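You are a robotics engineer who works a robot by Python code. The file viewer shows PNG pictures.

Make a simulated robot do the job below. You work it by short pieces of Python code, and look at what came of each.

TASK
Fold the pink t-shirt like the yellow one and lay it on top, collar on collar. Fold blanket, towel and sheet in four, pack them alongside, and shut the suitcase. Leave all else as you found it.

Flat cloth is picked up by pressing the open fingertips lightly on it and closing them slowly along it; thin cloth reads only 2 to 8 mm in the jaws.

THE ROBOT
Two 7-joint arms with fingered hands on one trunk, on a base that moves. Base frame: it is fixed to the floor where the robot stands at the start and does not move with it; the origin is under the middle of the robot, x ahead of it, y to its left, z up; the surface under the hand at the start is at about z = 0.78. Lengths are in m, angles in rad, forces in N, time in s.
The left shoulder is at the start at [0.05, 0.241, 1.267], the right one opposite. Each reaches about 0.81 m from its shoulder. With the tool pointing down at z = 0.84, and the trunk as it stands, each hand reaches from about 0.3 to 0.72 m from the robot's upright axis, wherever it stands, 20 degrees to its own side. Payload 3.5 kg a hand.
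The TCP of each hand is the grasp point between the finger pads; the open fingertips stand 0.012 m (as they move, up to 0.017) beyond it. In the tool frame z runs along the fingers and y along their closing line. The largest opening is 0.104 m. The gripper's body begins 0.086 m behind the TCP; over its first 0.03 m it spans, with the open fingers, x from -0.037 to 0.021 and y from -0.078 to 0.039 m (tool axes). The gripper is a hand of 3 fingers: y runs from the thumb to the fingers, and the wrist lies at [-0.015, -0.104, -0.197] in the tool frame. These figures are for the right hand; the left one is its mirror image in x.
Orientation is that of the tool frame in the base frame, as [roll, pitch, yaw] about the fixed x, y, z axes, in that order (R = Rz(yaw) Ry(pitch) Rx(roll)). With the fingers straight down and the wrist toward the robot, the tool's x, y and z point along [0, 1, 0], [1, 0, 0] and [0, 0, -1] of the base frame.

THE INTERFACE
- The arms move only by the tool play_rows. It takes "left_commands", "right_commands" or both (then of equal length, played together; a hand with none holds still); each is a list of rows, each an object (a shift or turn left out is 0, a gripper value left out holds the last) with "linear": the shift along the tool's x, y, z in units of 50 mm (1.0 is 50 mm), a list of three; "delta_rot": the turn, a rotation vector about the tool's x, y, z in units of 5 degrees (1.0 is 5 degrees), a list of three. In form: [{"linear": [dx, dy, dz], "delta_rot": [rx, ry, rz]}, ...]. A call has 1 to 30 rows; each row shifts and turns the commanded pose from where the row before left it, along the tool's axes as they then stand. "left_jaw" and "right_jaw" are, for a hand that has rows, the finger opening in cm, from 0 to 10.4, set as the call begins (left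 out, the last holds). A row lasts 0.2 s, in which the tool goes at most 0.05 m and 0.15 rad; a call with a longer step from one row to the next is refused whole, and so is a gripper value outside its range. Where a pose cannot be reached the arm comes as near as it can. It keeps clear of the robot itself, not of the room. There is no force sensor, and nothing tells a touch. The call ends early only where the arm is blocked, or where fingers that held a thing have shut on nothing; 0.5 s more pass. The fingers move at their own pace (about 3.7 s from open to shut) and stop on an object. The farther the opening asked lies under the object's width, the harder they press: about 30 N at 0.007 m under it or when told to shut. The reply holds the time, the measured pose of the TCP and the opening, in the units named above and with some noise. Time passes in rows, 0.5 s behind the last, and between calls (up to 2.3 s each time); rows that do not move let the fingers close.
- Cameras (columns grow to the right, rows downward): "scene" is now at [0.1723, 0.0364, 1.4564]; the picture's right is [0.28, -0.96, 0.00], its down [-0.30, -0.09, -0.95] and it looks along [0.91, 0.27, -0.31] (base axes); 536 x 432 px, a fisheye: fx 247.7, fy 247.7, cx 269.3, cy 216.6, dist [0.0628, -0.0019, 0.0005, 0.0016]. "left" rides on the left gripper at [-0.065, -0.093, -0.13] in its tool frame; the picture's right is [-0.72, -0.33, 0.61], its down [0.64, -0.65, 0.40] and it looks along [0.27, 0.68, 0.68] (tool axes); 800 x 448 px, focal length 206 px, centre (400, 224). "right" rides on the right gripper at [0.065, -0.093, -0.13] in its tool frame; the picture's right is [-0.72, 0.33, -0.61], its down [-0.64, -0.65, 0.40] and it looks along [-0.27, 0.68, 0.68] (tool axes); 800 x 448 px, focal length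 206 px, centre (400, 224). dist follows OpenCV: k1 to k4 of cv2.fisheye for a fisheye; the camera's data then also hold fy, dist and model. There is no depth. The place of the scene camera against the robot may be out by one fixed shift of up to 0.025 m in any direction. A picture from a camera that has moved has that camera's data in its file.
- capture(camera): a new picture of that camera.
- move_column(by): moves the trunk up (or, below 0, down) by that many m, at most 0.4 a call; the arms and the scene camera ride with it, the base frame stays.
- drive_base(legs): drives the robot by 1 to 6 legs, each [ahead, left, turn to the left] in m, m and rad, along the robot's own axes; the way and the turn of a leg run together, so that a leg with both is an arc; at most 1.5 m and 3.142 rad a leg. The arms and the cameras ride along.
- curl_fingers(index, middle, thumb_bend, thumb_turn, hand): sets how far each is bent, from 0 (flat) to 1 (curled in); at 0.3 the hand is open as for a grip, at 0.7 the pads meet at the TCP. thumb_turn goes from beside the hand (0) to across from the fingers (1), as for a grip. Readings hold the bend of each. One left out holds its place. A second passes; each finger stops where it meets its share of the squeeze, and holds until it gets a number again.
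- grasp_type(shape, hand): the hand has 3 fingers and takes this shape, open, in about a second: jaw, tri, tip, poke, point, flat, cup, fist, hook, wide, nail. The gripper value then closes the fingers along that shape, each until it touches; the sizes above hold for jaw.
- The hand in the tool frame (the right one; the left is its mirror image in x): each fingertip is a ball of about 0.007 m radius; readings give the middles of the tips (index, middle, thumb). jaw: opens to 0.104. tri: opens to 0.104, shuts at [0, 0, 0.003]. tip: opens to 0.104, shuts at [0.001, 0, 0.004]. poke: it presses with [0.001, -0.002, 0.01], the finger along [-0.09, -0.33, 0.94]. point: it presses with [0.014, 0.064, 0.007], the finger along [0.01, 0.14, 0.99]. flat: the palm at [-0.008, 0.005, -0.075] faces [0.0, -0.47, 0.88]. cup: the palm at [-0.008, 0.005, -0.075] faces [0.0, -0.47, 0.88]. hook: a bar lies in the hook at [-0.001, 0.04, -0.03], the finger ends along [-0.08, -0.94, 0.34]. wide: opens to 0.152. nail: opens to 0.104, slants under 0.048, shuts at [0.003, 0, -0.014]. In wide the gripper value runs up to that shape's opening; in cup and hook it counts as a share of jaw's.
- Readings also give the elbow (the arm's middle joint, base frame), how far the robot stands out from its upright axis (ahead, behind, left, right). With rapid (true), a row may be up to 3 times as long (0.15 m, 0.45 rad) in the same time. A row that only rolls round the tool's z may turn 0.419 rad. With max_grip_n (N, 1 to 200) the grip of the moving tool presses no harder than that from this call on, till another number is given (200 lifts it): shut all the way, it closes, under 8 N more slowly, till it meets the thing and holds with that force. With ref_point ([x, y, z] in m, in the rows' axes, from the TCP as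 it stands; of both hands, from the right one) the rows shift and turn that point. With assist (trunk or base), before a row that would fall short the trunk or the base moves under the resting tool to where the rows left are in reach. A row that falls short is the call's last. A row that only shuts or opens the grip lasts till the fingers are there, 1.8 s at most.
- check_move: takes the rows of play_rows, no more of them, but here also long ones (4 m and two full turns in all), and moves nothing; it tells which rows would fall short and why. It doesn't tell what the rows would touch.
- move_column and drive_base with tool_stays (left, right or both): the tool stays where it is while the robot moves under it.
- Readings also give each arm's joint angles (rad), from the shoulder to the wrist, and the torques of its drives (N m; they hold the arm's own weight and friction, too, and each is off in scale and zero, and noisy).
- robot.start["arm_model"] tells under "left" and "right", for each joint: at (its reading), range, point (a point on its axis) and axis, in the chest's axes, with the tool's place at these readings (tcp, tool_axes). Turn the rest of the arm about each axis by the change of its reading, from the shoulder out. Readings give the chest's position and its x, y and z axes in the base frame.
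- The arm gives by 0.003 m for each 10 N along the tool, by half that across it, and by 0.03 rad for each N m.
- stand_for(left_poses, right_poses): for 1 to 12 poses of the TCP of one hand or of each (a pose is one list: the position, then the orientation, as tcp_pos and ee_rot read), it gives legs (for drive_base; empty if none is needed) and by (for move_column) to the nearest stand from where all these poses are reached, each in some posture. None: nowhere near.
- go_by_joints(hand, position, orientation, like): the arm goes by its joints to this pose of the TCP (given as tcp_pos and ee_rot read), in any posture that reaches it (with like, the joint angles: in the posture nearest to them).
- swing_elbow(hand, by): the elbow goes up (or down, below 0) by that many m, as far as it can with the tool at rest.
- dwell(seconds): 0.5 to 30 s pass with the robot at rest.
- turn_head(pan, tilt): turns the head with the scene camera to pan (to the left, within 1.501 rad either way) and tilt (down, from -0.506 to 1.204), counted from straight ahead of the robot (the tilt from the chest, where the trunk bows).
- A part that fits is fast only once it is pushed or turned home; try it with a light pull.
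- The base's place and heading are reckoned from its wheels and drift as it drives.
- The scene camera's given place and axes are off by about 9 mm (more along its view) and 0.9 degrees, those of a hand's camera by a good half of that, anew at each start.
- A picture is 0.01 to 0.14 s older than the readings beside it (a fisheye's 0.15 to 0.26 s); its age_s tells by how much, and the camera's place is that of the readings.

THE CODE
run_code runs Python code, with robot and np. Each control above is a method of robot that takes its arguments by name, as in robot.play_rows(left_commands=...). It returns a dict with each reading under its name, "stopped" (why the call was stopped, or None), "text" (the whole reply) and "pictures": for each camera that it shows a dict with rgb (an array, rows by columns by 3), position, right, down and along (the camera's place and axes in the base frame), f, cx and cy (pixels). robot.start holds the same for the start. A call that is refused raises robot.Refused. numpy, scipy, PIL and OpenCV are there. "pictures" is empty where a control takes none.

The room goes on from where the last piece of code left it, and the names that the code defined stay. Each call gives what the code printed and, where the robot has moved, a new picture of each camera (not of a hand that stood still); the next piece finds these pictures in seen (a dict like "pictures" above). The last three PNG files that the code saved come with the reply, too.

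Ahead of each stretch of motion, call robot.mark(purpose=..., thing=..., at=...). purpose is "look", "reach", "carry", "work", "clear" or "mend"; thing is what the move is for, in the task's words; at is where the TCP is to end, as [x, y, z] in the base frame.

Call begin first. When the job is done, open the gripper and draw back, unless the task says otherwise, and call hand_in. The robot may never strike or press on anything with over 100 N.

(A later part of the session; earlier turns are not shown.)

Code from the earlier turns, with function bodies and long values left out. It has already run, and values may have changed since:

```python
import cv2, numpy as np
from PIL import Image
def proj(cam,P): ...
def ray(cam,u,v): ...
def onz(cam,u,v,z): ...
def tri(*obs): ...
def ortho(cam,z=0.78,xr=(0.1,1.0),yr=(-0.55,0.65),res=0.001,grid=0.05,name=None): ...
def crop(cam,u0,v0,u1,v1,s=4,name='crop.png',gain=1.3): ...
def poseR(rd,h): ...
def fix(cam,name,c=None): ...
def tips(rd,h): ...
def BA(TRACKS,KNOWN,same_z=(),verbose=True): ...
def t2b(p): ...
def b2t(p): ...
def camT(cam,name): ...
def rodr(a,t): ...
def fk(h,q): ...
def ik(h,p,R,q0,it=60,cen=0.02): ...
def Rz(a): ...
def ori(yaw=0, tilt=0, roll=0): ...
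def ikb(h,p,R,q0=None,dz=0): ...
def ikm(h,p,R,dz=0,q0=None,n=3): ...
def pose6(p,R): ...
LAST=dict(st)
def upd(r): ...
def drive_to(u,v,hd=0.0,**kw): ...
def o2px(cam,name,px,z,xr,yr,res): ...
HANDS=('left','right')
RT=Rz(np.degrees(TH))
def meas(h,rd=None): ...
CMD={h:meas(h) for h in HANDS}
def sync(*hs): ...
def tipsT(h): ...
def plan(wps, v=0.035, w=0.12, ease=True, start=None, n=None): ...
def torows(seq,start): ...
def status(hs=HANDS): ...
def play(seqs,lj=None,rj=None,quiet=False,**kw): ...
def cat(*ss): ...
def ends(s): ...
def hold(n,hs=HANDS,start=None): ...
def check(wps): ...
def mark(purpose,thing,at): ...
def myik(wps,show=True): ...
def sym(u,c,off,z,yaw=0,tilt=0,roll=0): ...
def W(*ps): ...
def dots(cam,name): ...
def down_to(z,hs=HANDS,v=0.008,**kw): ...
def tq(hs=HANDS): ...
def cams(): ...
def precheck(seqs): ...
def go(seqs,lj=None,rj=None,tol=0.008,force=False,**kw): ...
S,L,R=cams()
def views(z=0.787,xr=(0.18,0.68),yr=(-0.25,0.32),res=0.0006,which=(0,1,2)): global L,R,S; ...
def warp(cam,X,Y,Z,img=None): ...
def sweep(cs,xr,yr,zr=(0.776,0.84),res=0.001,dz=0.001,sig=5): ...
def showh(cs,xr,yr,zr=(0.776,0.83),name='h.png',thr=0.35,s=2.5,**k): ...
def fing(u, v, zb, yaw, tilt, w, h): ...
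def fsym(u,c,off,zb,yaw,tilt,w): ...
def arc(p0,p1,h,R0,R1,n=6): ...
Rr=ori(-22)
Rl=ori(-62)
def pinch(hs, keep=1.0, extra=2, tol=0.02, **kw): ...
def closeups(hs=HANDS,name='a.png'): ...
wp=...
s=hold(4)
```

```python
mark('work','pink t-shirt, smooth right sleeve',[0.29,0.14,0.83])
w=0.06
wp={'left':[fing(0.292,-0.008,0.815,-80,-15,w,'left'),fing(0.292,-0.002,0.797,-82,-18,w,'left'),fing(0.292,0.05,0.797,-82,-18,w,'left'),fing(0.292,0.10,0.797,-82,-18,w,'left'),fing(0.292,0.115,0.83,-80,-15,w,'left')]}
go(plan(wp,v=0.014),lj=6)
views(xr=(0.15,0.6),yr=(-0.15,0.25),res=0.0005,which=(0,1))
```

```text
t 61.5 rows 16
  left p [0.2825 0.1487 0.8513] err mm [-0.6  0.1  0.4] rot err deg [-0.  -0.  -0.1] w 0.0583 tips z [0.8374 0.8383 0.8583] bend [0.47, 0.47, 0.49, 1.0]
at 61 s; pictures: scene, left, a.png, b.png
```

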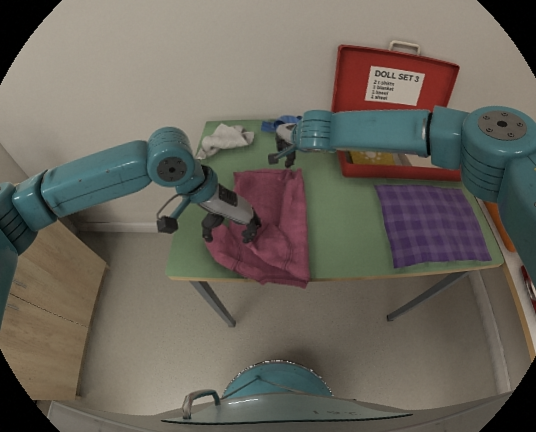

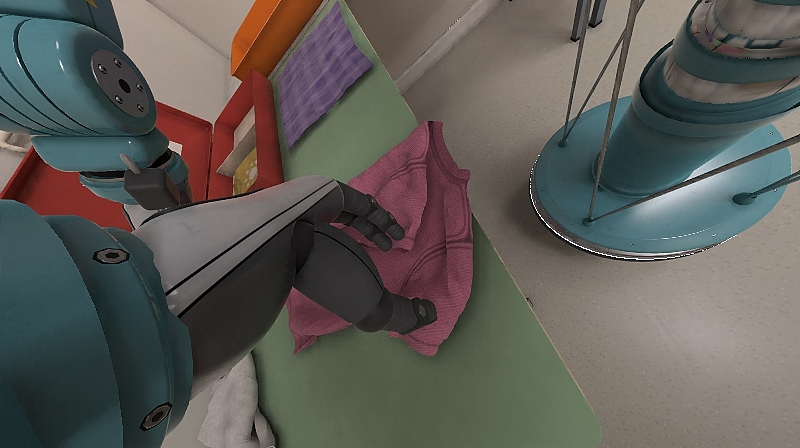

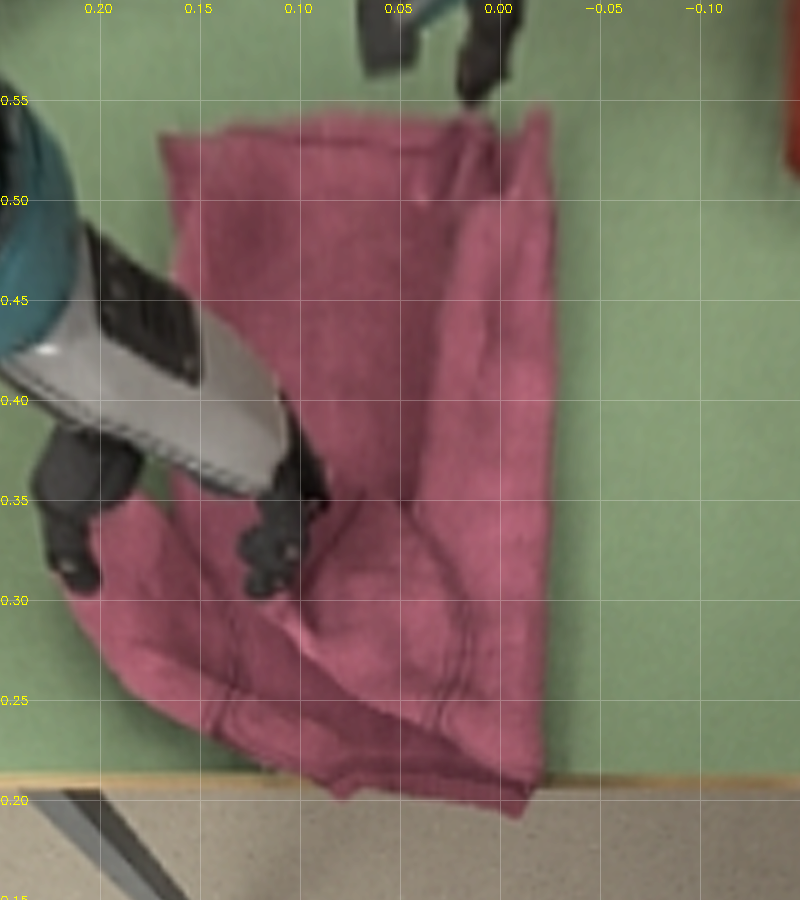

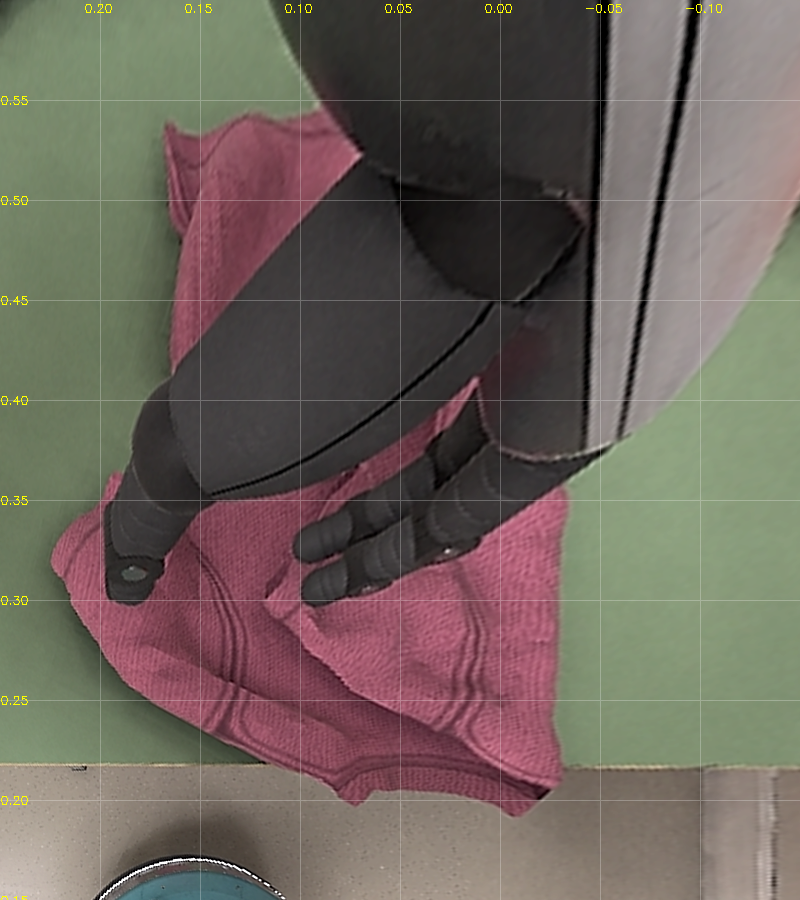

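```python
def body(h,p,R,Wp):
    p=np.array(p); sx=1 if h=='right' else -1
    T=lambda x,y,z: p+R@np.array([sx*x,y,z])
    caps=[(Wp[1],Wp[3],0.055),(Wp[3],Wp[5],0.045),(Wp[5],T(-0.015,-0.104,-0.197),0.045),(T(-0.015,-0.104,-0.197),T(-0.008,0.01,-0.10),0.04),(T(0,0.03,-0.09),T(0,0.02,0),0.02),(T(0.0,-0.1,-0.17),T(0.065,-0.093,-0.13),0.02)]
    return np.vstack([np.c_[np.linspace(a,b,12),np.full(12,r)] for a,b,r in caps])
def clearance(wp,o=None):
    o=o or myik(wp,show=False); out=[]
    for i in range(len(wp['left'])):
        A,B=[body(h,*wp[h][i],o[h][i][3]) for h in HANDS]
        out.append((np.linalg.norm(A[:,None,:3]-B[None,:,:3],axis=2)-A[:,None,3]-B[None,:,3]).min())
    print('clear',np.round(out,3),'| ik err',np.round([max(o[h][i][1] for h in HANDS) for i in range(len(out))],3),'| margin',np.round([min(o[h][i][2] for h in HANDS) for i in range(len(out))],2))
for yl,yr_ in ((22,60),(15,65),(30,60)):
    Rl=ori(yl);Rr=ori(yr_)
    wp={'left':[([0.34,0.24,0.90],ori(-30,-5)),([0.47,0.21,0.90],ori(5)),([0.53,0.162,0.83],Rl),([0.53,0.162,0.791],Rl)]+arc([0.517,0.157,0.791],[0.517,0.078,0.808],0.03,Rl,ori(-15,10)),
        'right':[([0.42,-0.02,0.90],ori(30)),([0.33,0.09,0.90],ori(50)),([0.316,0.215,0.835],Rr),([0.316,0.217,0.791],Rr)]+arc([0.307,0.203,0.791],[0.29,0.038,0.815],0.065,Rr,ori(80,10))}
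    clearance(wp); check(wp)
print(b2t(LAST['left_elbow']),b2t(LAST['right_elbow']))
```

```text
clear [ 0.189  0.007 -0.006 -0.    -0.002 -0.003  0.004  0.023  0.038  0.035] | ik err [0. 0. 0. 0. 0. 0. 0. 0. 0. 0.] | margin [0.46 0.51 0.31 0.3  0.37 0.34 0.34 0.34 0.18 0.16]
every row is in reach
left fingertips at the last pose, as now bent (base frame): [[0.48, 0.279, 0.812], [0.477, 0.295, 0.812], [0.406, 0.273, 0.799]]
right fingertips at the last pose, as now bent (base frame): [[0.239, 0.169, 0.815], [0.256, 0.173, 0.815], [0.254, 0.131, 0.809]]
clear [ 0.189  0.007 -0.003  0.003  0.001  0.     0.008  0.026  0.038  0.035] | ik err [0. 0. 0. 0. 0. 0. 0. 0. 0. 0.] | margin [0.46 0.51 0.29 0.25 0.36 0.34 0.34 0.26 0.15 0.16]
every row is in reach
left fingertips at the last pose, as now bent (base frame): [[0.48, 0.278, 0.812], [0.477, 0.295, 0.811], [0.406, 0.273, 0.799]]
right fingertips at the last pose, as now bent (base frame): [[0.239, 0.169, 0.815], [0.256, 0.173, 0.815], [0.255, 0.131, 0.809]]
clear [ 0.189  0.007 -0.012 -0.007 -0.006 -0.007  0.     0.02   0.039  0.035] | ik err [0. 0. 0. 0. 0. 0. 0. 0. 0. 0.] | margin [0.46 0.51 0.31 0.3  0.37 0.34 0.34 0.34 0.18 0.16]
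every row is in reach
left fingertips at the last pose, as now bent (base frame): [[0.48, 0.279, 0.811], [0.477, 0.295, 0.811], [0.406, 0.273, 0.799]]
right fingertips at the last pose, as now bent (base frame): [[0.239, 0.169, 0.815], [0.256, 0.173, 0.815], [0.254, 0.131, 0.809]]
[0.16031714 0.44834408 1.092     ] [ 0.21705108 -0.21732194  1.141     ]
at 61 s; pictures: scene
```

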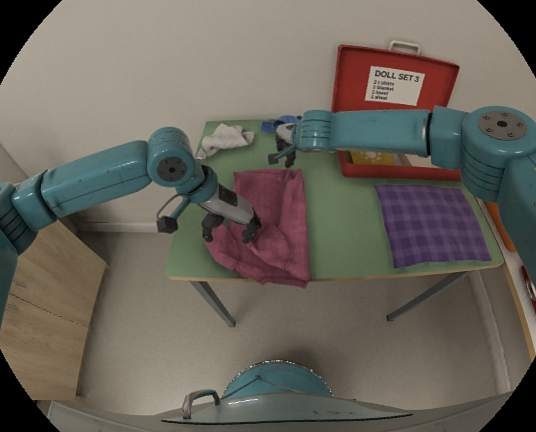

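```python
def myik(wps,show=True,q0={}):
    ch=b2t(LAST['chest position']); A=RT.T@np.array(LAST['chest axes']).T; out={}
    for h,l in wps.items():
        q=np.array(q0.get(h,LAST[h+'_joint angles'])); out[h]=[]
        for p,R in l:
            q,e,mg,pts=ik(h,A.T@(np.array(p)-ch),A.T@R,q); W_=pts@A.T+ch; out[h].append((q,e,mg,W_))
            if show: print(h,np.round(p,3),'e %.3f mg %.2f'%(e,mg),q.round(2),'elbow',W_[3].round(2))
    return out
print(LAST['left_joint angles'],LAST['right_joint angles'])
for yl,yr_ in ((15,65),(5,70)):
  for q0 in ([1.76,0.3,-1.98,1.09,1.1,-1.11,1.5],[1.9,0.3,-2.3,1.09,1.4,-1.0,1.5]):
    Rl=ori(yl);Rr=ori(yr_)
    wp={'left':[([0.50,0.19,0.90],ori(5)),([0.53,0.162,0.83],Rl),([0.53,0.162,0.791],Rl)]+arc([0.517,0.157,0.791],[0.517,0.078,0.808],0.03,Rl,ori(-15,10)),
        'right':[([0.30,0.09,0.87],ori(55)),([0.316,0.215,0.835],Rr),([0.316,0.217,0.791],Rr)]+arc([0.307,0.203,0.791],[0.29,0.038,0.815],0.065,Rr,ori(80,10))}
    o=myik(wp,False,q0={'left':q0,'right':[1.2,0.15,-1.3,1.8,-2.44,1.3,-2.46]}); clearance(wp,o); print(o['left'][2][3][3].round(3),o['left'][2][0].round(2),o['right'][2][3][3].round(3),o['right'][2][0].round(2))
```

```text
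[1.431, 0.663, -1.515, 1.855, 1.393, -1.138, -0.227] [1.691, 0.155, -2.04, 1.124, -2.281, 0.63, -1.859]
clear [0.06  0.012 0.015 0.012 0.01  0.014 0.028 0.038 0.035] | ik err [0. 0. 0. 0. 0. 0. 0. 0. 0.] | margin [0.34 0.29 0.25 0.35 0.34 0.34 0.26 0.15 0.16]
[0.212 0.291 1.102] [ 1.56  0.11 -2.    0.81  1.05 -0.86  1.36] [ 0.204 -0.126  1.103] [ 1.56 -0.15 -1.99  1.17 -1.85  0.53 -2.73]
clear [0.06  0.015 0.017 0.014 0.012 0.015 0.028 0.038 0.035] | ik err [0. 0. 0. 0. 0. 0. 0. 0. 0.] | margin [0.34 0.29 0.25 0.35 0.34 0.34 0.26 0.15 0.16]
[0.215 0.28  1.119] [ 1.63  0.06 -2.22  0.81  1.23 -0.77  1.41] [ 0.204 -0.126  1.103] [ 1.56 -0.15 -1.99  1.17 -1.85  0.53 -2.73]
clear [0.06  0.016 0.019 0.016 0.014 0.018 0.032 0.037 0.035] | ik err [0.    0.    0.    0.    0.    0.    0.001 0.    0.   ] | margin [0.34 0.1  0.06 0.22 0.23 0.19 0.07 0.13 0.16]
[0.212 0.308 1.104] [ 1.56  0.16 -1.99  0.86  1.08 -0.75  1.19] [ 0.204 -0.122  1.11 ] [ 1.58 -0.16 -2.03  1.13 -1.65  0.47 -2.95]
clear [0.06  0.019 0.022 0.018 0.015 0.019 0.032 0.037 0.035] | ik err [0.    0.    0.    0.    0.    0.    0.001 0.    0.   ] | margin [0.34 0.1  0.06 0.22 0.23 0.19 0.07 0.13 0.16]
[0.215 0.297 1.122] [ 1.64  0.11 -2.22  0.86  1.24 -0.66  1.25] [ 0.204 -0.122  1.11 ] [ 1.58 -0.16 -2.03  1.13 -1.65  0.47 -2.95]
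at 61 s; pictures: none, as the robot has not moved
```

```python
for rl,tl in ((-13,5),(-13,0),(13,5)):
    Rl=ori(22,0,rl);Rr=ori(62,tl)
    wp={'left':[([0.36,0.26,0.90],ori(-35,-5)),([0.49,0.22,0.89],ori(5,0,rl)),([0.53,0.165,0.83],Rl),([0.53,0.162,0.791],Rl)]+arc([0.517,0.157,0.791],[0.517,0.078,0.808],0.03,Rl,ori(-10,10,0)),
        'right':[([0.42,-0.04,0.89],ori(30,5)),([0.31,0.06,0.88],ori(55,tl)),([0.316,0.215,0.835],Rr),([0.316,0.217,0.791],Rr)]+arc([0.307,0.203,0.791],[0.29,0.038,0.815],0.065,Rr,ori(78,12))}
    o=myik(wp,False); clearance(wp,o); print(rl,tl,o['left'][3][3][5].round(3)); check(wp)
```

```text
clear [0.226 0.096 0.009 0.014 0.005 0.001 0.01  0.027 0.042 0.038] | ik err [0. 0. 0. 0. 0. 0. 0. 0. 0. 0.] | margin [0.44 0.45 0.33 0.33 0.47 0.47 0.38 0.35 0.31 0.22]
-13 5 [0.411 0.178 0.98 ]
every row is in reach
left fingertips at the last pose, as now bent (base frame): [[0.48, 0.282, 0.812], [0.476, 0.298, 0.812], [0.406, 0.27, 0.799]]
right fingertips at the last pose, as now bent (base frame): [[0.24, 0.169, 0.816], [0.256, 0.173, 0.816], [0.254, 0.131, 0.808]]
clear [ 0.226  0.088 -0.     0.004 -0.001 -0.003  0.007  0.025  0.041  0.038] | ik err [0. 0. 0. 0. 0. 0. 0. 0. 0. 0.] | margin [0.44 0.42 0.3  0.28 0.39 0.35 0.34 0.35 0.29 0.22]
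-13 0 [0.411 0.178 0.98 ]
every row is in reach
left fingertips at the last pose, as now bent (base frame): [[0.48, 0.282, 0.812], [0.476, 0.298, 0.812], [0.406, 0.27, 0.799]]
right fingertips at the last pose, as now bent (base frame): [[0.24, 0.169, 0.815], [0.256, 0.173, 0.815], [0.254, 0.131, 0.808]]
clear [ 0.226  0.051 -0.011 -0.016  0.052  0.034  0.023  0.024  0.039  0.038] | ik err [0.    0.    0.    0.006 1.141 1.034 1.06  1.022 1.098 1.039] | margin [0.44 0.45 0.3  0.11 0.02 0.02 0.02 0.02 0.02 0.02]
13 5 [0.438 0.098 0.987]
left hand would fall short: row 4 (row 4: the arm is stretched; short by 0.014 m and 0.0 rad; another posture of the arm reaches the last pose; with assist the robot looks for a place from which the rows are in reach)
left fingertips at the last pose, as now bent (base frame): [[0.48, 0.282, 0.811], [0.476, 0.298, 0.811], [0.407, 0.27, 0.799]]
right fingertips at the last pose, as now bent (base frame): [[0.24, 0.169, 0.816], [0.256, 0.173, 0.816], [0.254, 0.131, 0.808]]
at 61 s; pictures: scene
```

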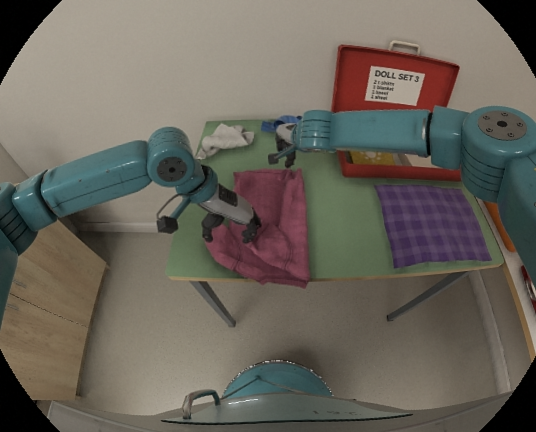

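```python
def clearance(wp,o=None):
    o=o or myik(wp,show=False); out=[];who=[]
    for i in range(len(wp['left'])):
        A,B=[body(h,*wp[h][i],o[h][i][3]) for h in HANDS]
        D=(np.linalg.norm(A[:,None,:3]-B[None,:,:3],axis=2)-A[:,None,3]-B[None,:,3]); a,b=np.unravel_index(D.argmin(),D.shape); out.append(D.min()); who.append('%d%d'%(a//12,b//12))
    print('clear',np.round(out,3),' '.join(who),'| ik err',np.round(max(o[h][i][1] for h in HANDS for i in range(len(out))),3),'| margin',np.round([min(o[h][i][2] for h in HANDS) for i in range(len(out))],2))
for rl,tl in ((-13,6),):
  for q0 in (LAST['left_joint angles'],[1.76,0.3,-1.98,1.09,1.1,-1.11,1.5],[1.9,0.3,-2.3,1.09,1.4,-1.0,1.5]):
    Rl=ori(22,0,rl);Rr=ori(62,tl)
    wp={'left':[([0.49,0.22,0.89],ori(5,0,rl)),([0.53,0.165,0.83],Rl),([0.53,0.162,0.791],Rl)]+arc([0.517,0.157,0.791],[0.517,0.078,0.808],0.03,Rl,ori(5,8,-5)),
        'right':[([0.31,0.06,0.88],ori(55,tl)),([0.31,0.215,0.835],Rr),([0.31,0.215,0.791],Rr)]+arc([0.30,0.203,0.791],[0.285,0.038,0.815],0.06,Rr,ori(78,15))}
    o=myik(wp,False,q0={'left':q0}); clearance(wp,o); print(o['left'][2][3][3].round(3),o['left'][2][0].round(2))
```

```text
clear [0.097 0.012 0.018 0.012 0.008 0.017 0.031 0.046 0.058] 53 13 13 13 13 13 13 13 13 | ik err 0.0 | margin [0.43 0.33 0.33 0.47 0.58 0.55 0.47 0.37 0.29]
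[0.188 0.335 1.043] [ 1.29  0.26 -1.39  0.97  0.6  -0.96  1.41]
clear [0.097 0.026 0.03  0.023 0.018 0.022 0.033 0.046 0.058] 53 13 13 13 13 13 13 13 13 | ik err 0.0 | margin [0.43 0.33 0.33 0.47 0.58 0.55 0.47 0.37 0.29]
[0.208 0.329 1.099] [ 1.54  0.23 -1.95  0.97  0.92 -0.78  1.66]
clear [0.097 0.03  0.033 0.025 0.02  0.023 0.033 0.046 0.058] 53 13 13 13 13 13 13 13 13 | ik err 0.0 | margin [0.35 0.33 0.33 0.36 0.36 0.36 0.36 0.35 0.29]
[0.214 0.317 1.122] [ 1.64  0.18 -2.18  0.97  1.06 -0.68  1.76]
at 61 s; pictures: none, as the robot has not moved
```

```python
mark('reach','pink t-shirt, left hem corner and sleeve',[0.53,0.162,0.79])
Rl=ori(22,0,-13);Rr=ori(62,6)
wp={'left':[([0.34,0.25,0.89],ori(-45,-8)),([0.48,0.22,0.88],ori(5,0,-13)),([0.53,0.165,0.83],Rl)],'right':[([0.46,-0.05,0.88],ori(25,8)),([0.36,-0.03,0.88],ori(45,6)),([0.30,0.08,0.875],Rr)]}
clearance(wp)
go(plan(wp),lj=3.2,rj=4.5)
e=b2t(LAST['left_elbow']); print(e,LAST['left_joint angles'],LAST['right_joint angles'])
if e[2]<1.10:
    r=upd(robot.swing_elbow(hand='left',by=float(1.125-e[2]))); print(b2t(LAST['left_elbow'])); status()
views(xr=(0.15,0.6),yr=(-0.1,0.3),res=0.0005,which=(1,2))
```

```text
clear [0.218 0.159 0.069] 35 53 13 | ik err 0.0 | margin [0.46 0.38 0.42]
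t 65.9 rows 19
  left p [0.5291 0.1652 0.8304] err mm [-0.9  0.2  0.4] rot err deg [0.3 0.1 0. ] w 0.0302 tips z [0.828  0.8241 0.8273] bend [0.58, 0.58, 0.59, 1.0]
  right p [0.2984 0.0803 0.8754] err mm [-1.6  0.3  0.4] rot err deg [-0.3  0.  -0. ] w 0.0439 tips z [0.8744 0.8745 0.8694] bend [0.53, 0.52, 0.53, 1.0]
[0.19303474 0.35104784 1.06      ] [1.349, 0.312, -1.382, 1.089, 0.641, -1.058, 1.407] [1.916, 0.333, -2.145, 1.885, -2.272, 0.429, -2.157]
[0.20981041 0.34697636 1.12      ]
  left p [0.5302 0.1651 0.8312] err mm [0.2 0.1 1.2] rot err deg [0.2 0.  0. ] w 0.0302 tips z [0.8289 0.8249 0.8281] bend [0.58, 0.58, 0.59, 1.0]
  right p [0.2986 0.0799 0.8753] err mm [-1.4 -0.1  0.3] rot err deg [-0.3  0.  -0. ] w 0.0439 tips z [0.8743 0.8744 0.8693] bend [0.53, 0.52, 0.53, 1.0]
at 67 s; pictures: scene, right, left, b.png, c.png
```

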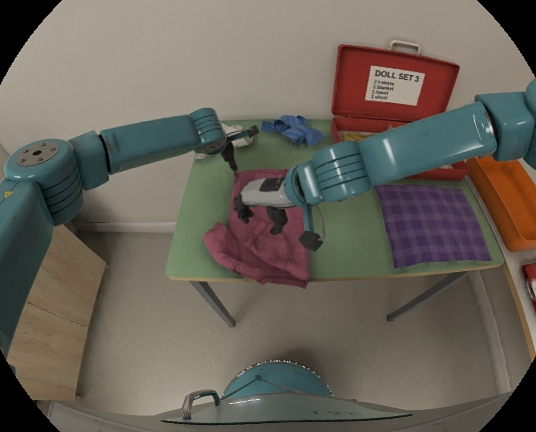

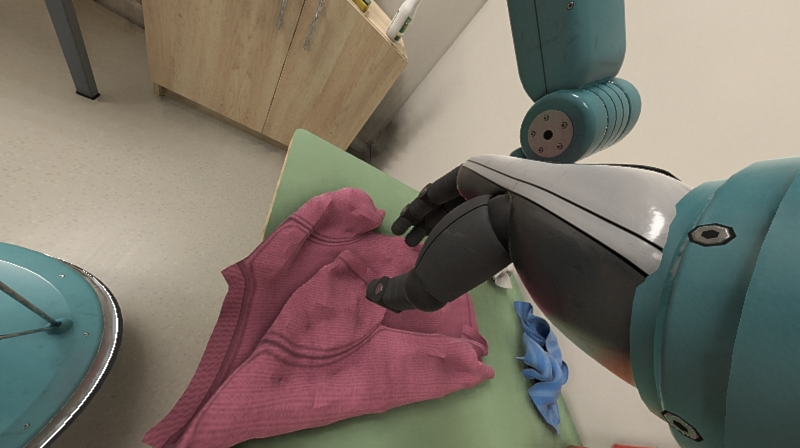

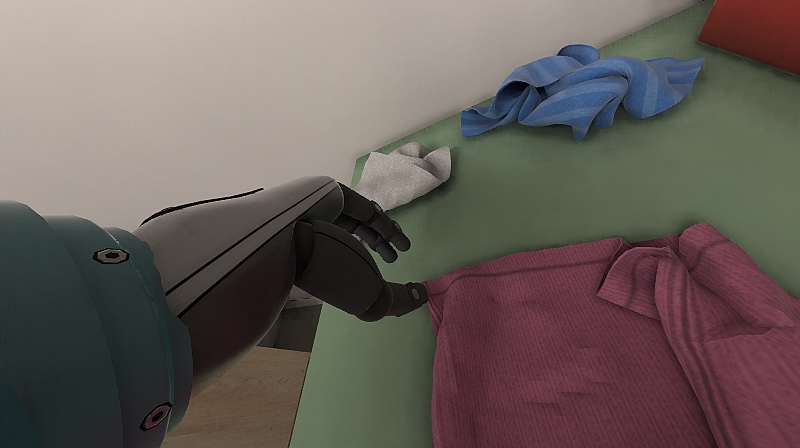

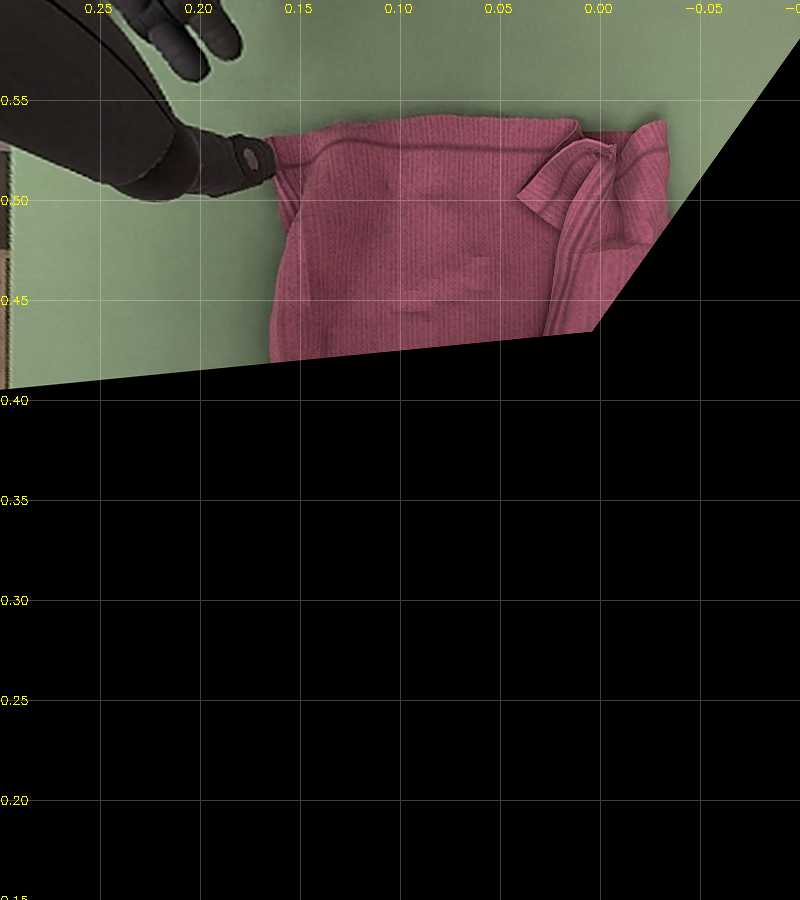

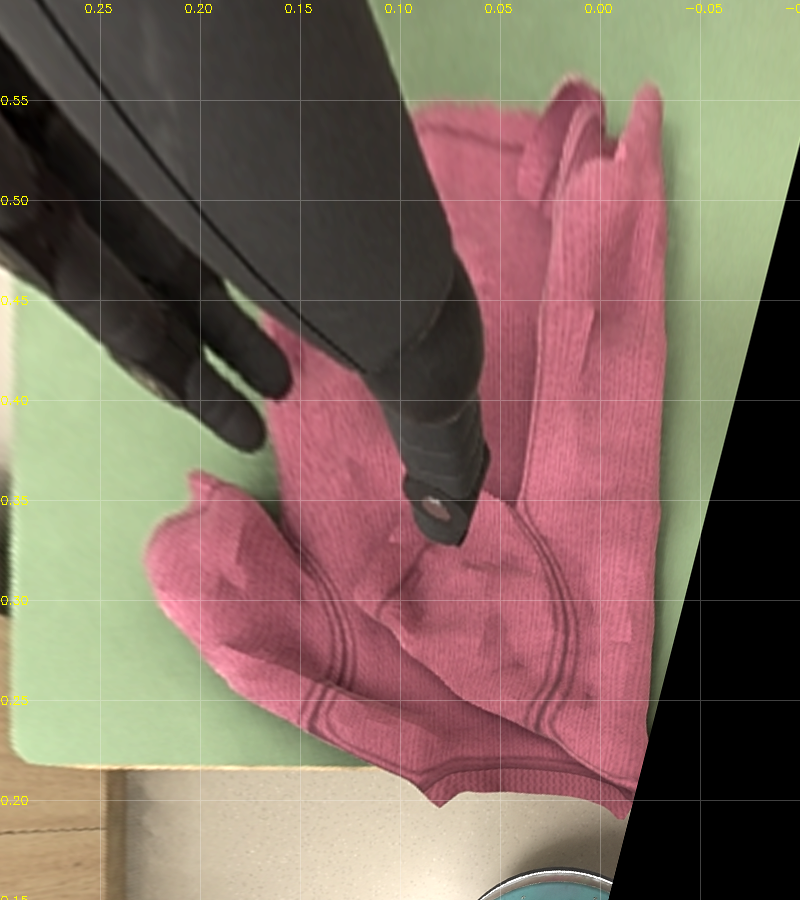

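```python
sync('left')
wp={'left':[([0.529,0.164,0.825],Rl),([0.527,0.161,0.815],Rl),([0.527,0.161,0.807],Rl)],'right':[([0.304,0.17,0.86],Rr),([0.309,0.215,0.835],Rr),([0.309,0.216,0.81],Rr)]}
s1=plan(wp,v=0.022); s2=plan({'left':[([0.527,0.161,0.7925],Rl)],'right':[([0.309,0.216,0.7925],Rr)]},v=0.008,ease=False,start=ends(s1))
go(cat(s1,s2))
pinch(HANDS,keep=0.8); closeups(); print(b2t(LAST['left_elbow']))
```

```text
t 70.0 rows 13
  left p [0.527  0.1611 0.7943] err mm [-0.   0.1  1.8] rot err deg [-0.2 -0.   0. ] w 0.0306 tips z [0.792  0.7882 0.7912] bend [0.58, 0.58, 0.59, 1.0]
  right p [0.3077 0.2159 0.7966] err mm [-1.3 -0.1  4.1] rot err deg [-0.4  0.1 -0. ] w 0.0446 tips z [0.7955 0.7957 0.7914] bend [0.53, 0.52, 0.53, 1.0]
t 73.2 rows 10
  left p [0.5157 0.157  0.7927] err mm [0.  0.6 0.2] rot err deg [-0.2 -0.2 -0.1] w 0.0 tips z [0.7909 0.7881 0.7915] bend [0.71, 0.72, 0.7, 1.0]
  right p [0.3005 0.1996 0.795 ] err mm [-0.1 -0.6  2.5] rot err deg [-0.  0. -0.] w 0.0 tips z [0.7916 0.7907 0.7914] bend [0.7, 0.71, 0.7, 1.0]
[0.20648751 0.34188143 1.0981    ]
at 73 s; pictures: scene, right, left, a.png
```

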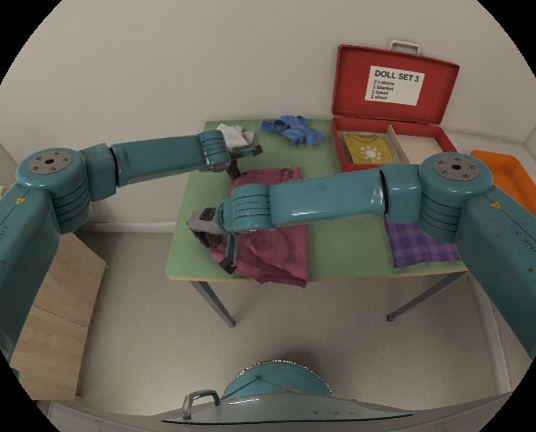

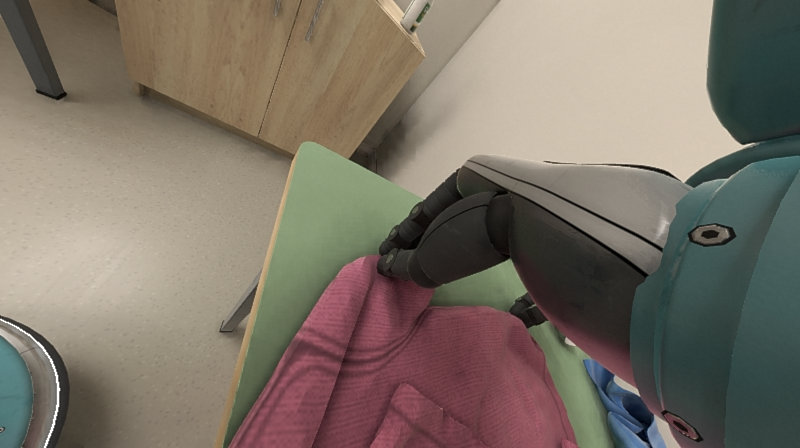

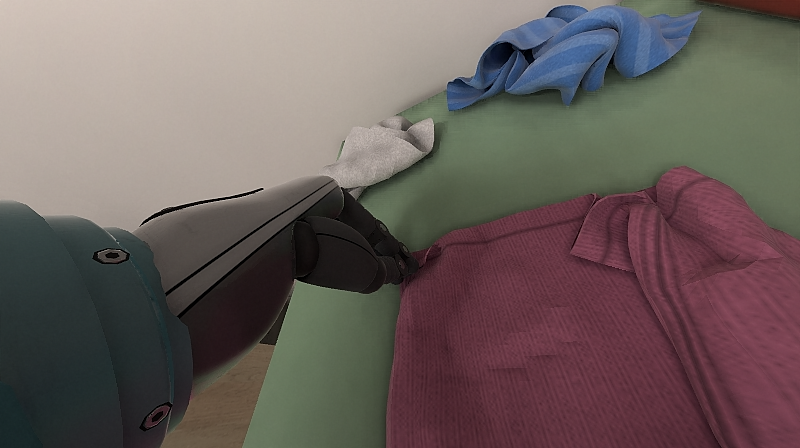

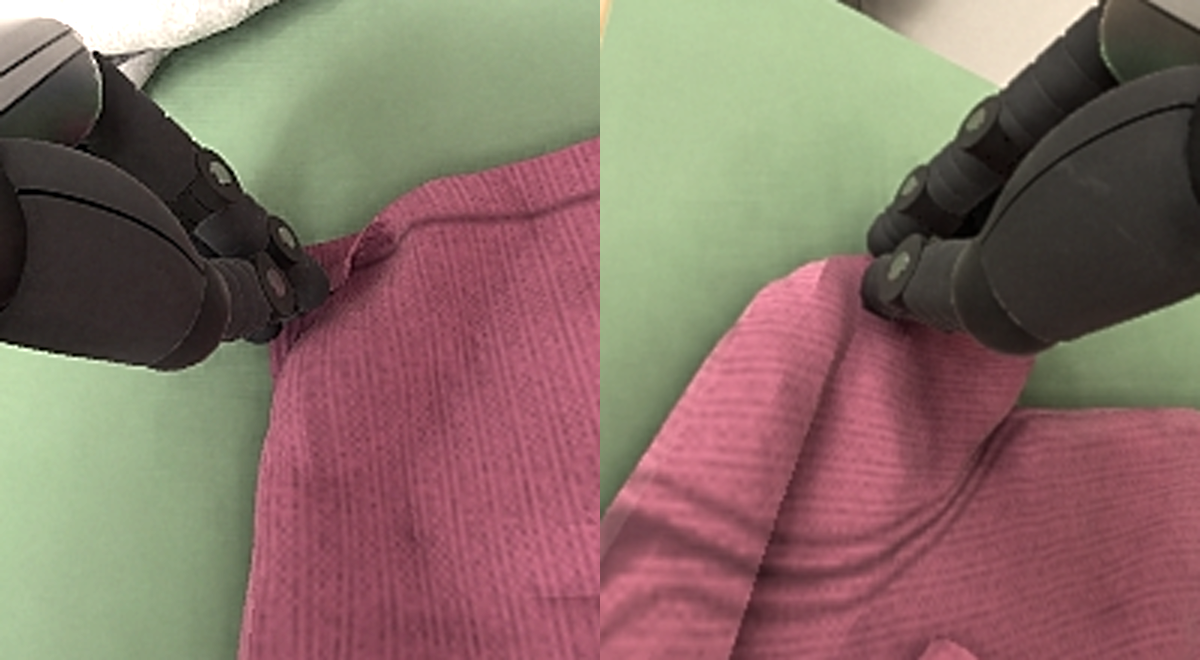

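```python
mark('work','pink t-shirt, fold left side',[0.516,0.075,0.808])
wp={'left':arc(CMD['left'][0],[0.516,0.074,0.808],0.03,Rl,ori(0,8,0)),'right':arc(CMD['right'][0],[0.288,0.036,0.818],0.06,Rr,ori(78,15))}
sq=plan(wp,v=0.016); n=len(sq['left']); k=n//2-1
go({h:s[:k] for h,s in sq.items()}); closeups()
```

```text
t 75.4 rows 7
  left p [0.5161 0.1287 0.8256] err mm [ 0.3  0.1 -0.3] rot err deg [-0.2  0.   0.1] w 0.0 tips z [0.8234 0.8205 0.8271] bend [0.71, 0.72, 0.71, 1.0]
  right p [0.2952 0.1451 0.8577] err mm [-1.2  0.4  0.4] rot err deg [-0.   0.2 -0.1] w 0.0 tips z [0.8546 0.8533 0.8536] bend [0.7, 0.71, 0.7, 1.0]
at 76 s; pictures: scene, right, left, a.png
```

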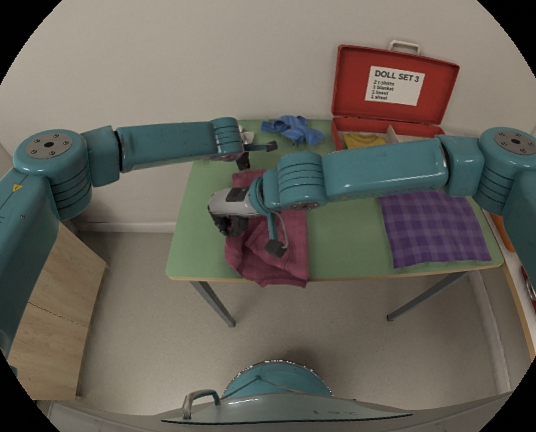

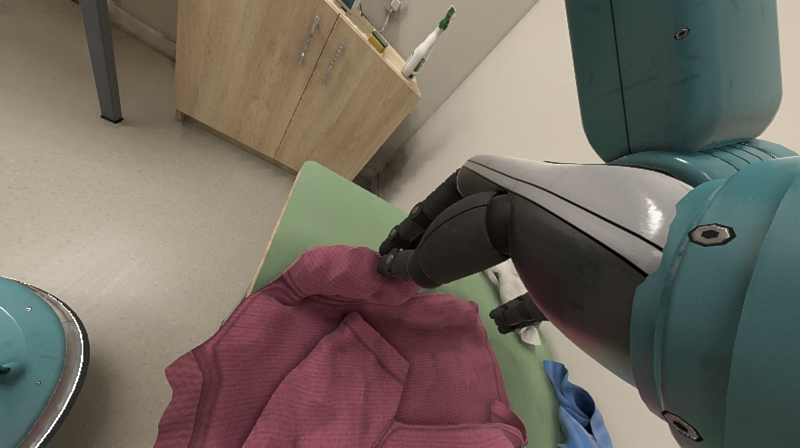

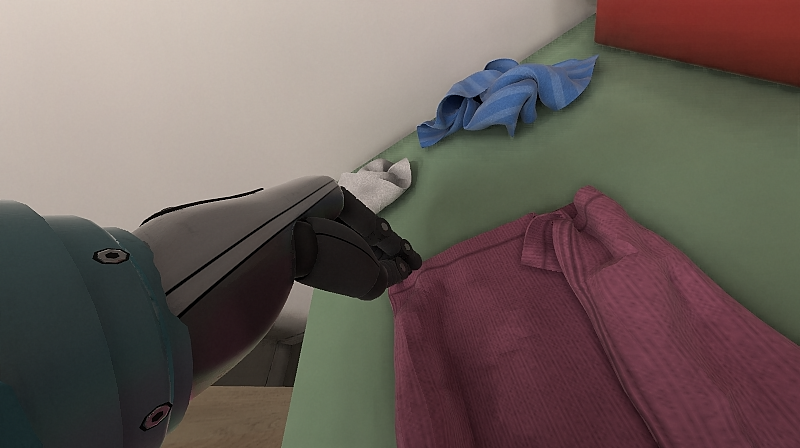

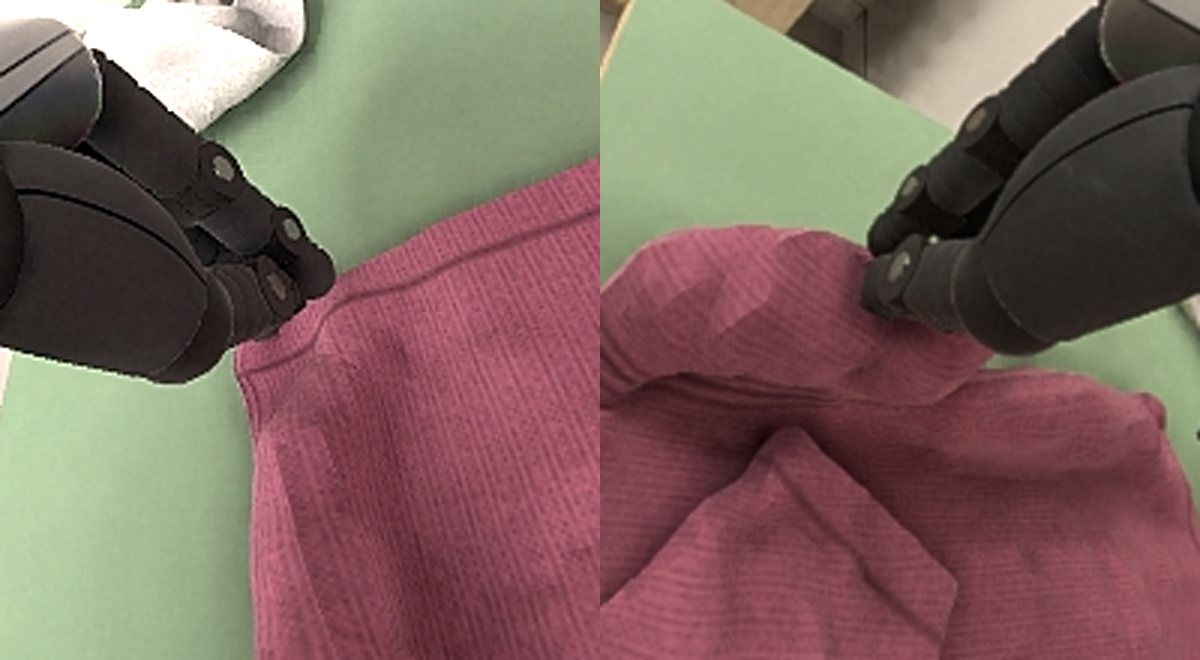

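```python
views(z=0.79,xr=(0.38,0.6),yr=(-0.06,0.24),res=0.0003,which=(1,))
print(LAST['left_fingertips'])
for yl in (30,45):
    Rl2=ori(yl)
    wp={'left':[([0.515,0.15,0.84],Rl2),([0.515,0.16,0.791],Rl2)]+arc([0.505,0.15,0.791],[0.505,0.078,0.808],0.03,Rl2,ori(yl-20,8,0),n=3),'right':[CMD['right']]*2+[sq['right'][k+2],sq['right'][k+5],sq['right'][-1]]}
    clearance(wp); check(wp)
```

```text
[[-0.0079, 0.001, 0.0035], [0.0114, 0.001, 0.0035], [0.0008, 0.0032, -0.0014]]
clear [0.037 0.004 0.018 0.028 0.035] 13 13 13 13 13 | ik err 0.0 | margin [0.45 0.45 0.35 0.35 0.27]
every row is in reach
left fingertips at the last pose, as now bent (base frame): [[0.437, 0.268, 0.804], [0.426, 0.285, 0.805], [0.431, 0.276, 0.808]]
right fingertips at the last pose, as now bent (base frame): [[0.242, 0.151, 0.815], [0.259, 0.151, 0.814], [0.249, 0.14, 0.813]]
clear [ 0.029 -0.006  0.013  0.023  0.029] 13 13 13 13 13 | ik err 0.0 | margin [0.35 0.3  0.35 0.33 0.27]
every row is in reach
left fingertips at the last pose, as now bent (base frame): [[0.438, 0.27, 0.804], [0.423, 0.283, 0.805], [0.431, 0.276, 0.808]]
right fingertips at the last pose, as now bent (base frame): [[0.242, 0.151, 0.815], [0.259, 0.151, 0.814], [0.249, 0.14, 0.813]]
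at 76 s; pictures: scene, b.png
```

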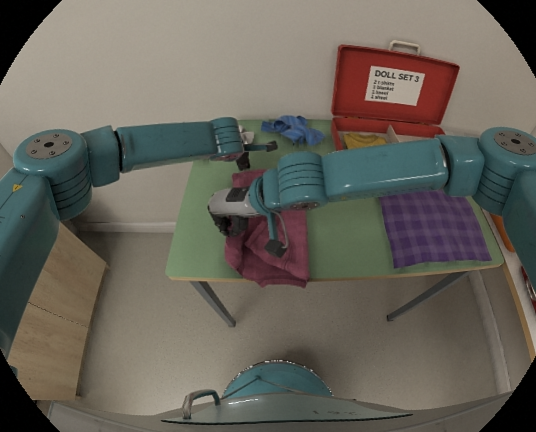

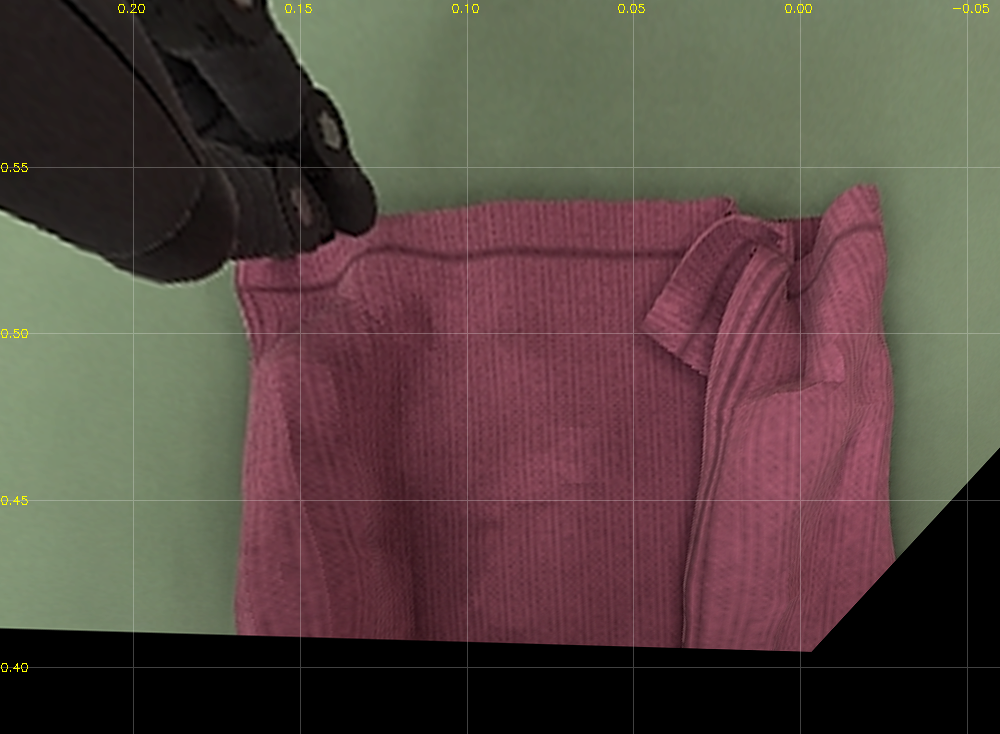

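```python
rest=sq['right'][k:]
sl=plan({'left':[([0.52,0.17,0.845],ori(35))]},n=len(rest))
go({'left':sl['left'],'right':rest},lj=4)
views(z=0.79,xr=(0.15,0.6),yr=(-0.1,0.25),res=0.0005,which=(1,2))
```

```text
t 78.2 rows 10
  left p [0.5201 0.1705 0.8441] err mm [ 0.1  0.5 -0.9] rot err deg [-0.2 -0.  -0. ] w 0.0392 tips z [0.8399 0.8393 0.8413] bend [0.54, 0.54, 0.55, 1.0]
  right p [0.2863 0.0361 0.8183] err mm [-1.7  0.1  0.3] rot err deg [-0.3 -0.1 -0.1] w 0.0 tips z [0.8155 0.814  0.8134] bend [0.7, 0.71, 0.7, 1.0]
at 78 s; pictures: scene, right, left, b.png, c.png
```

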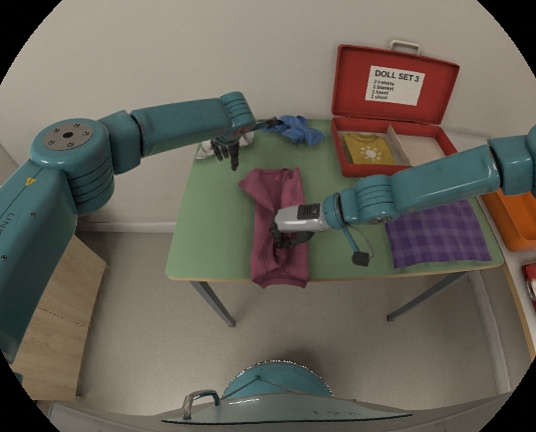

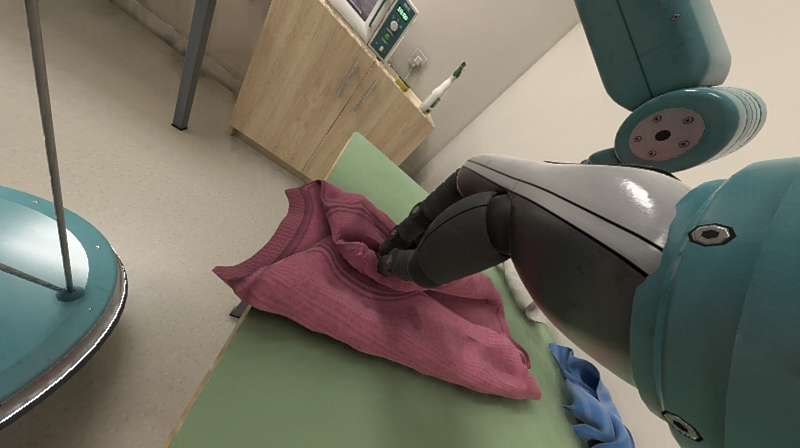

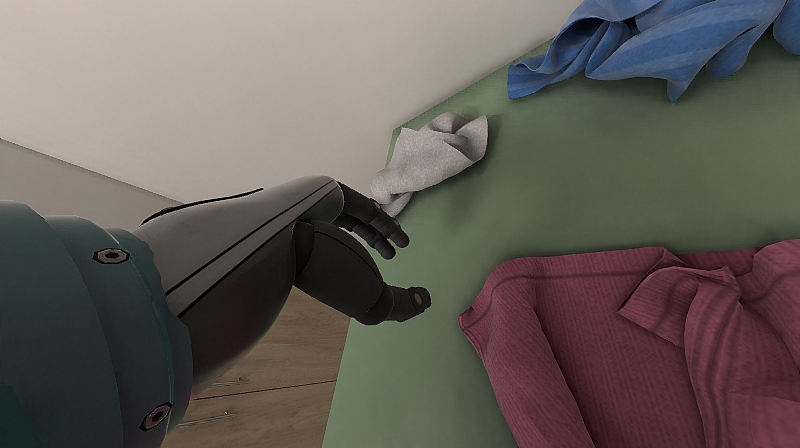

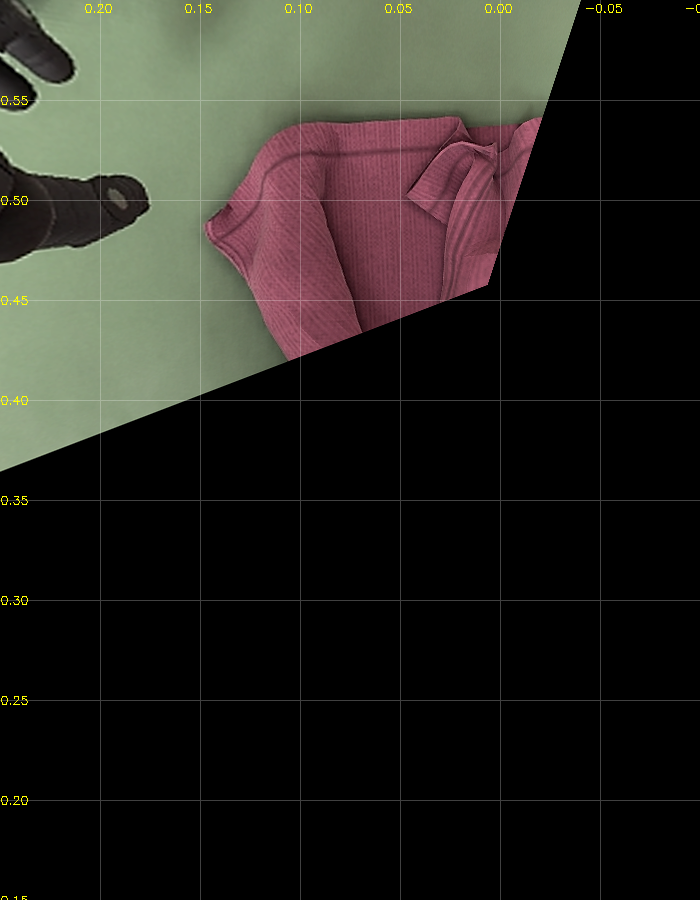

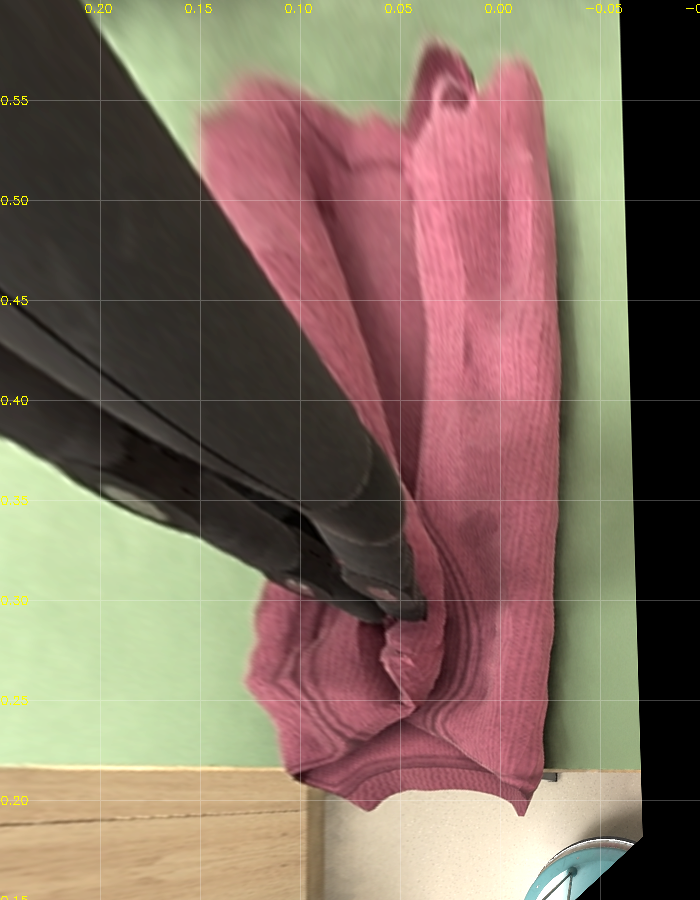

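```python
crop(S,215,155,335,300,s=7,name='a.png'); crop(L,420,200,800,448,s=3,name='b.png',gain=1.7); crop(R,200,160,560,420,s=3,name='c.png')
print(tri((S,238.5,184),(L,459,318)))
```

```text
(array([0.48801256, 0.15086308, 0.78146116]), [0.0007, 0.0007])
at 78 s; pictures: a.png, b.png, c.png
```

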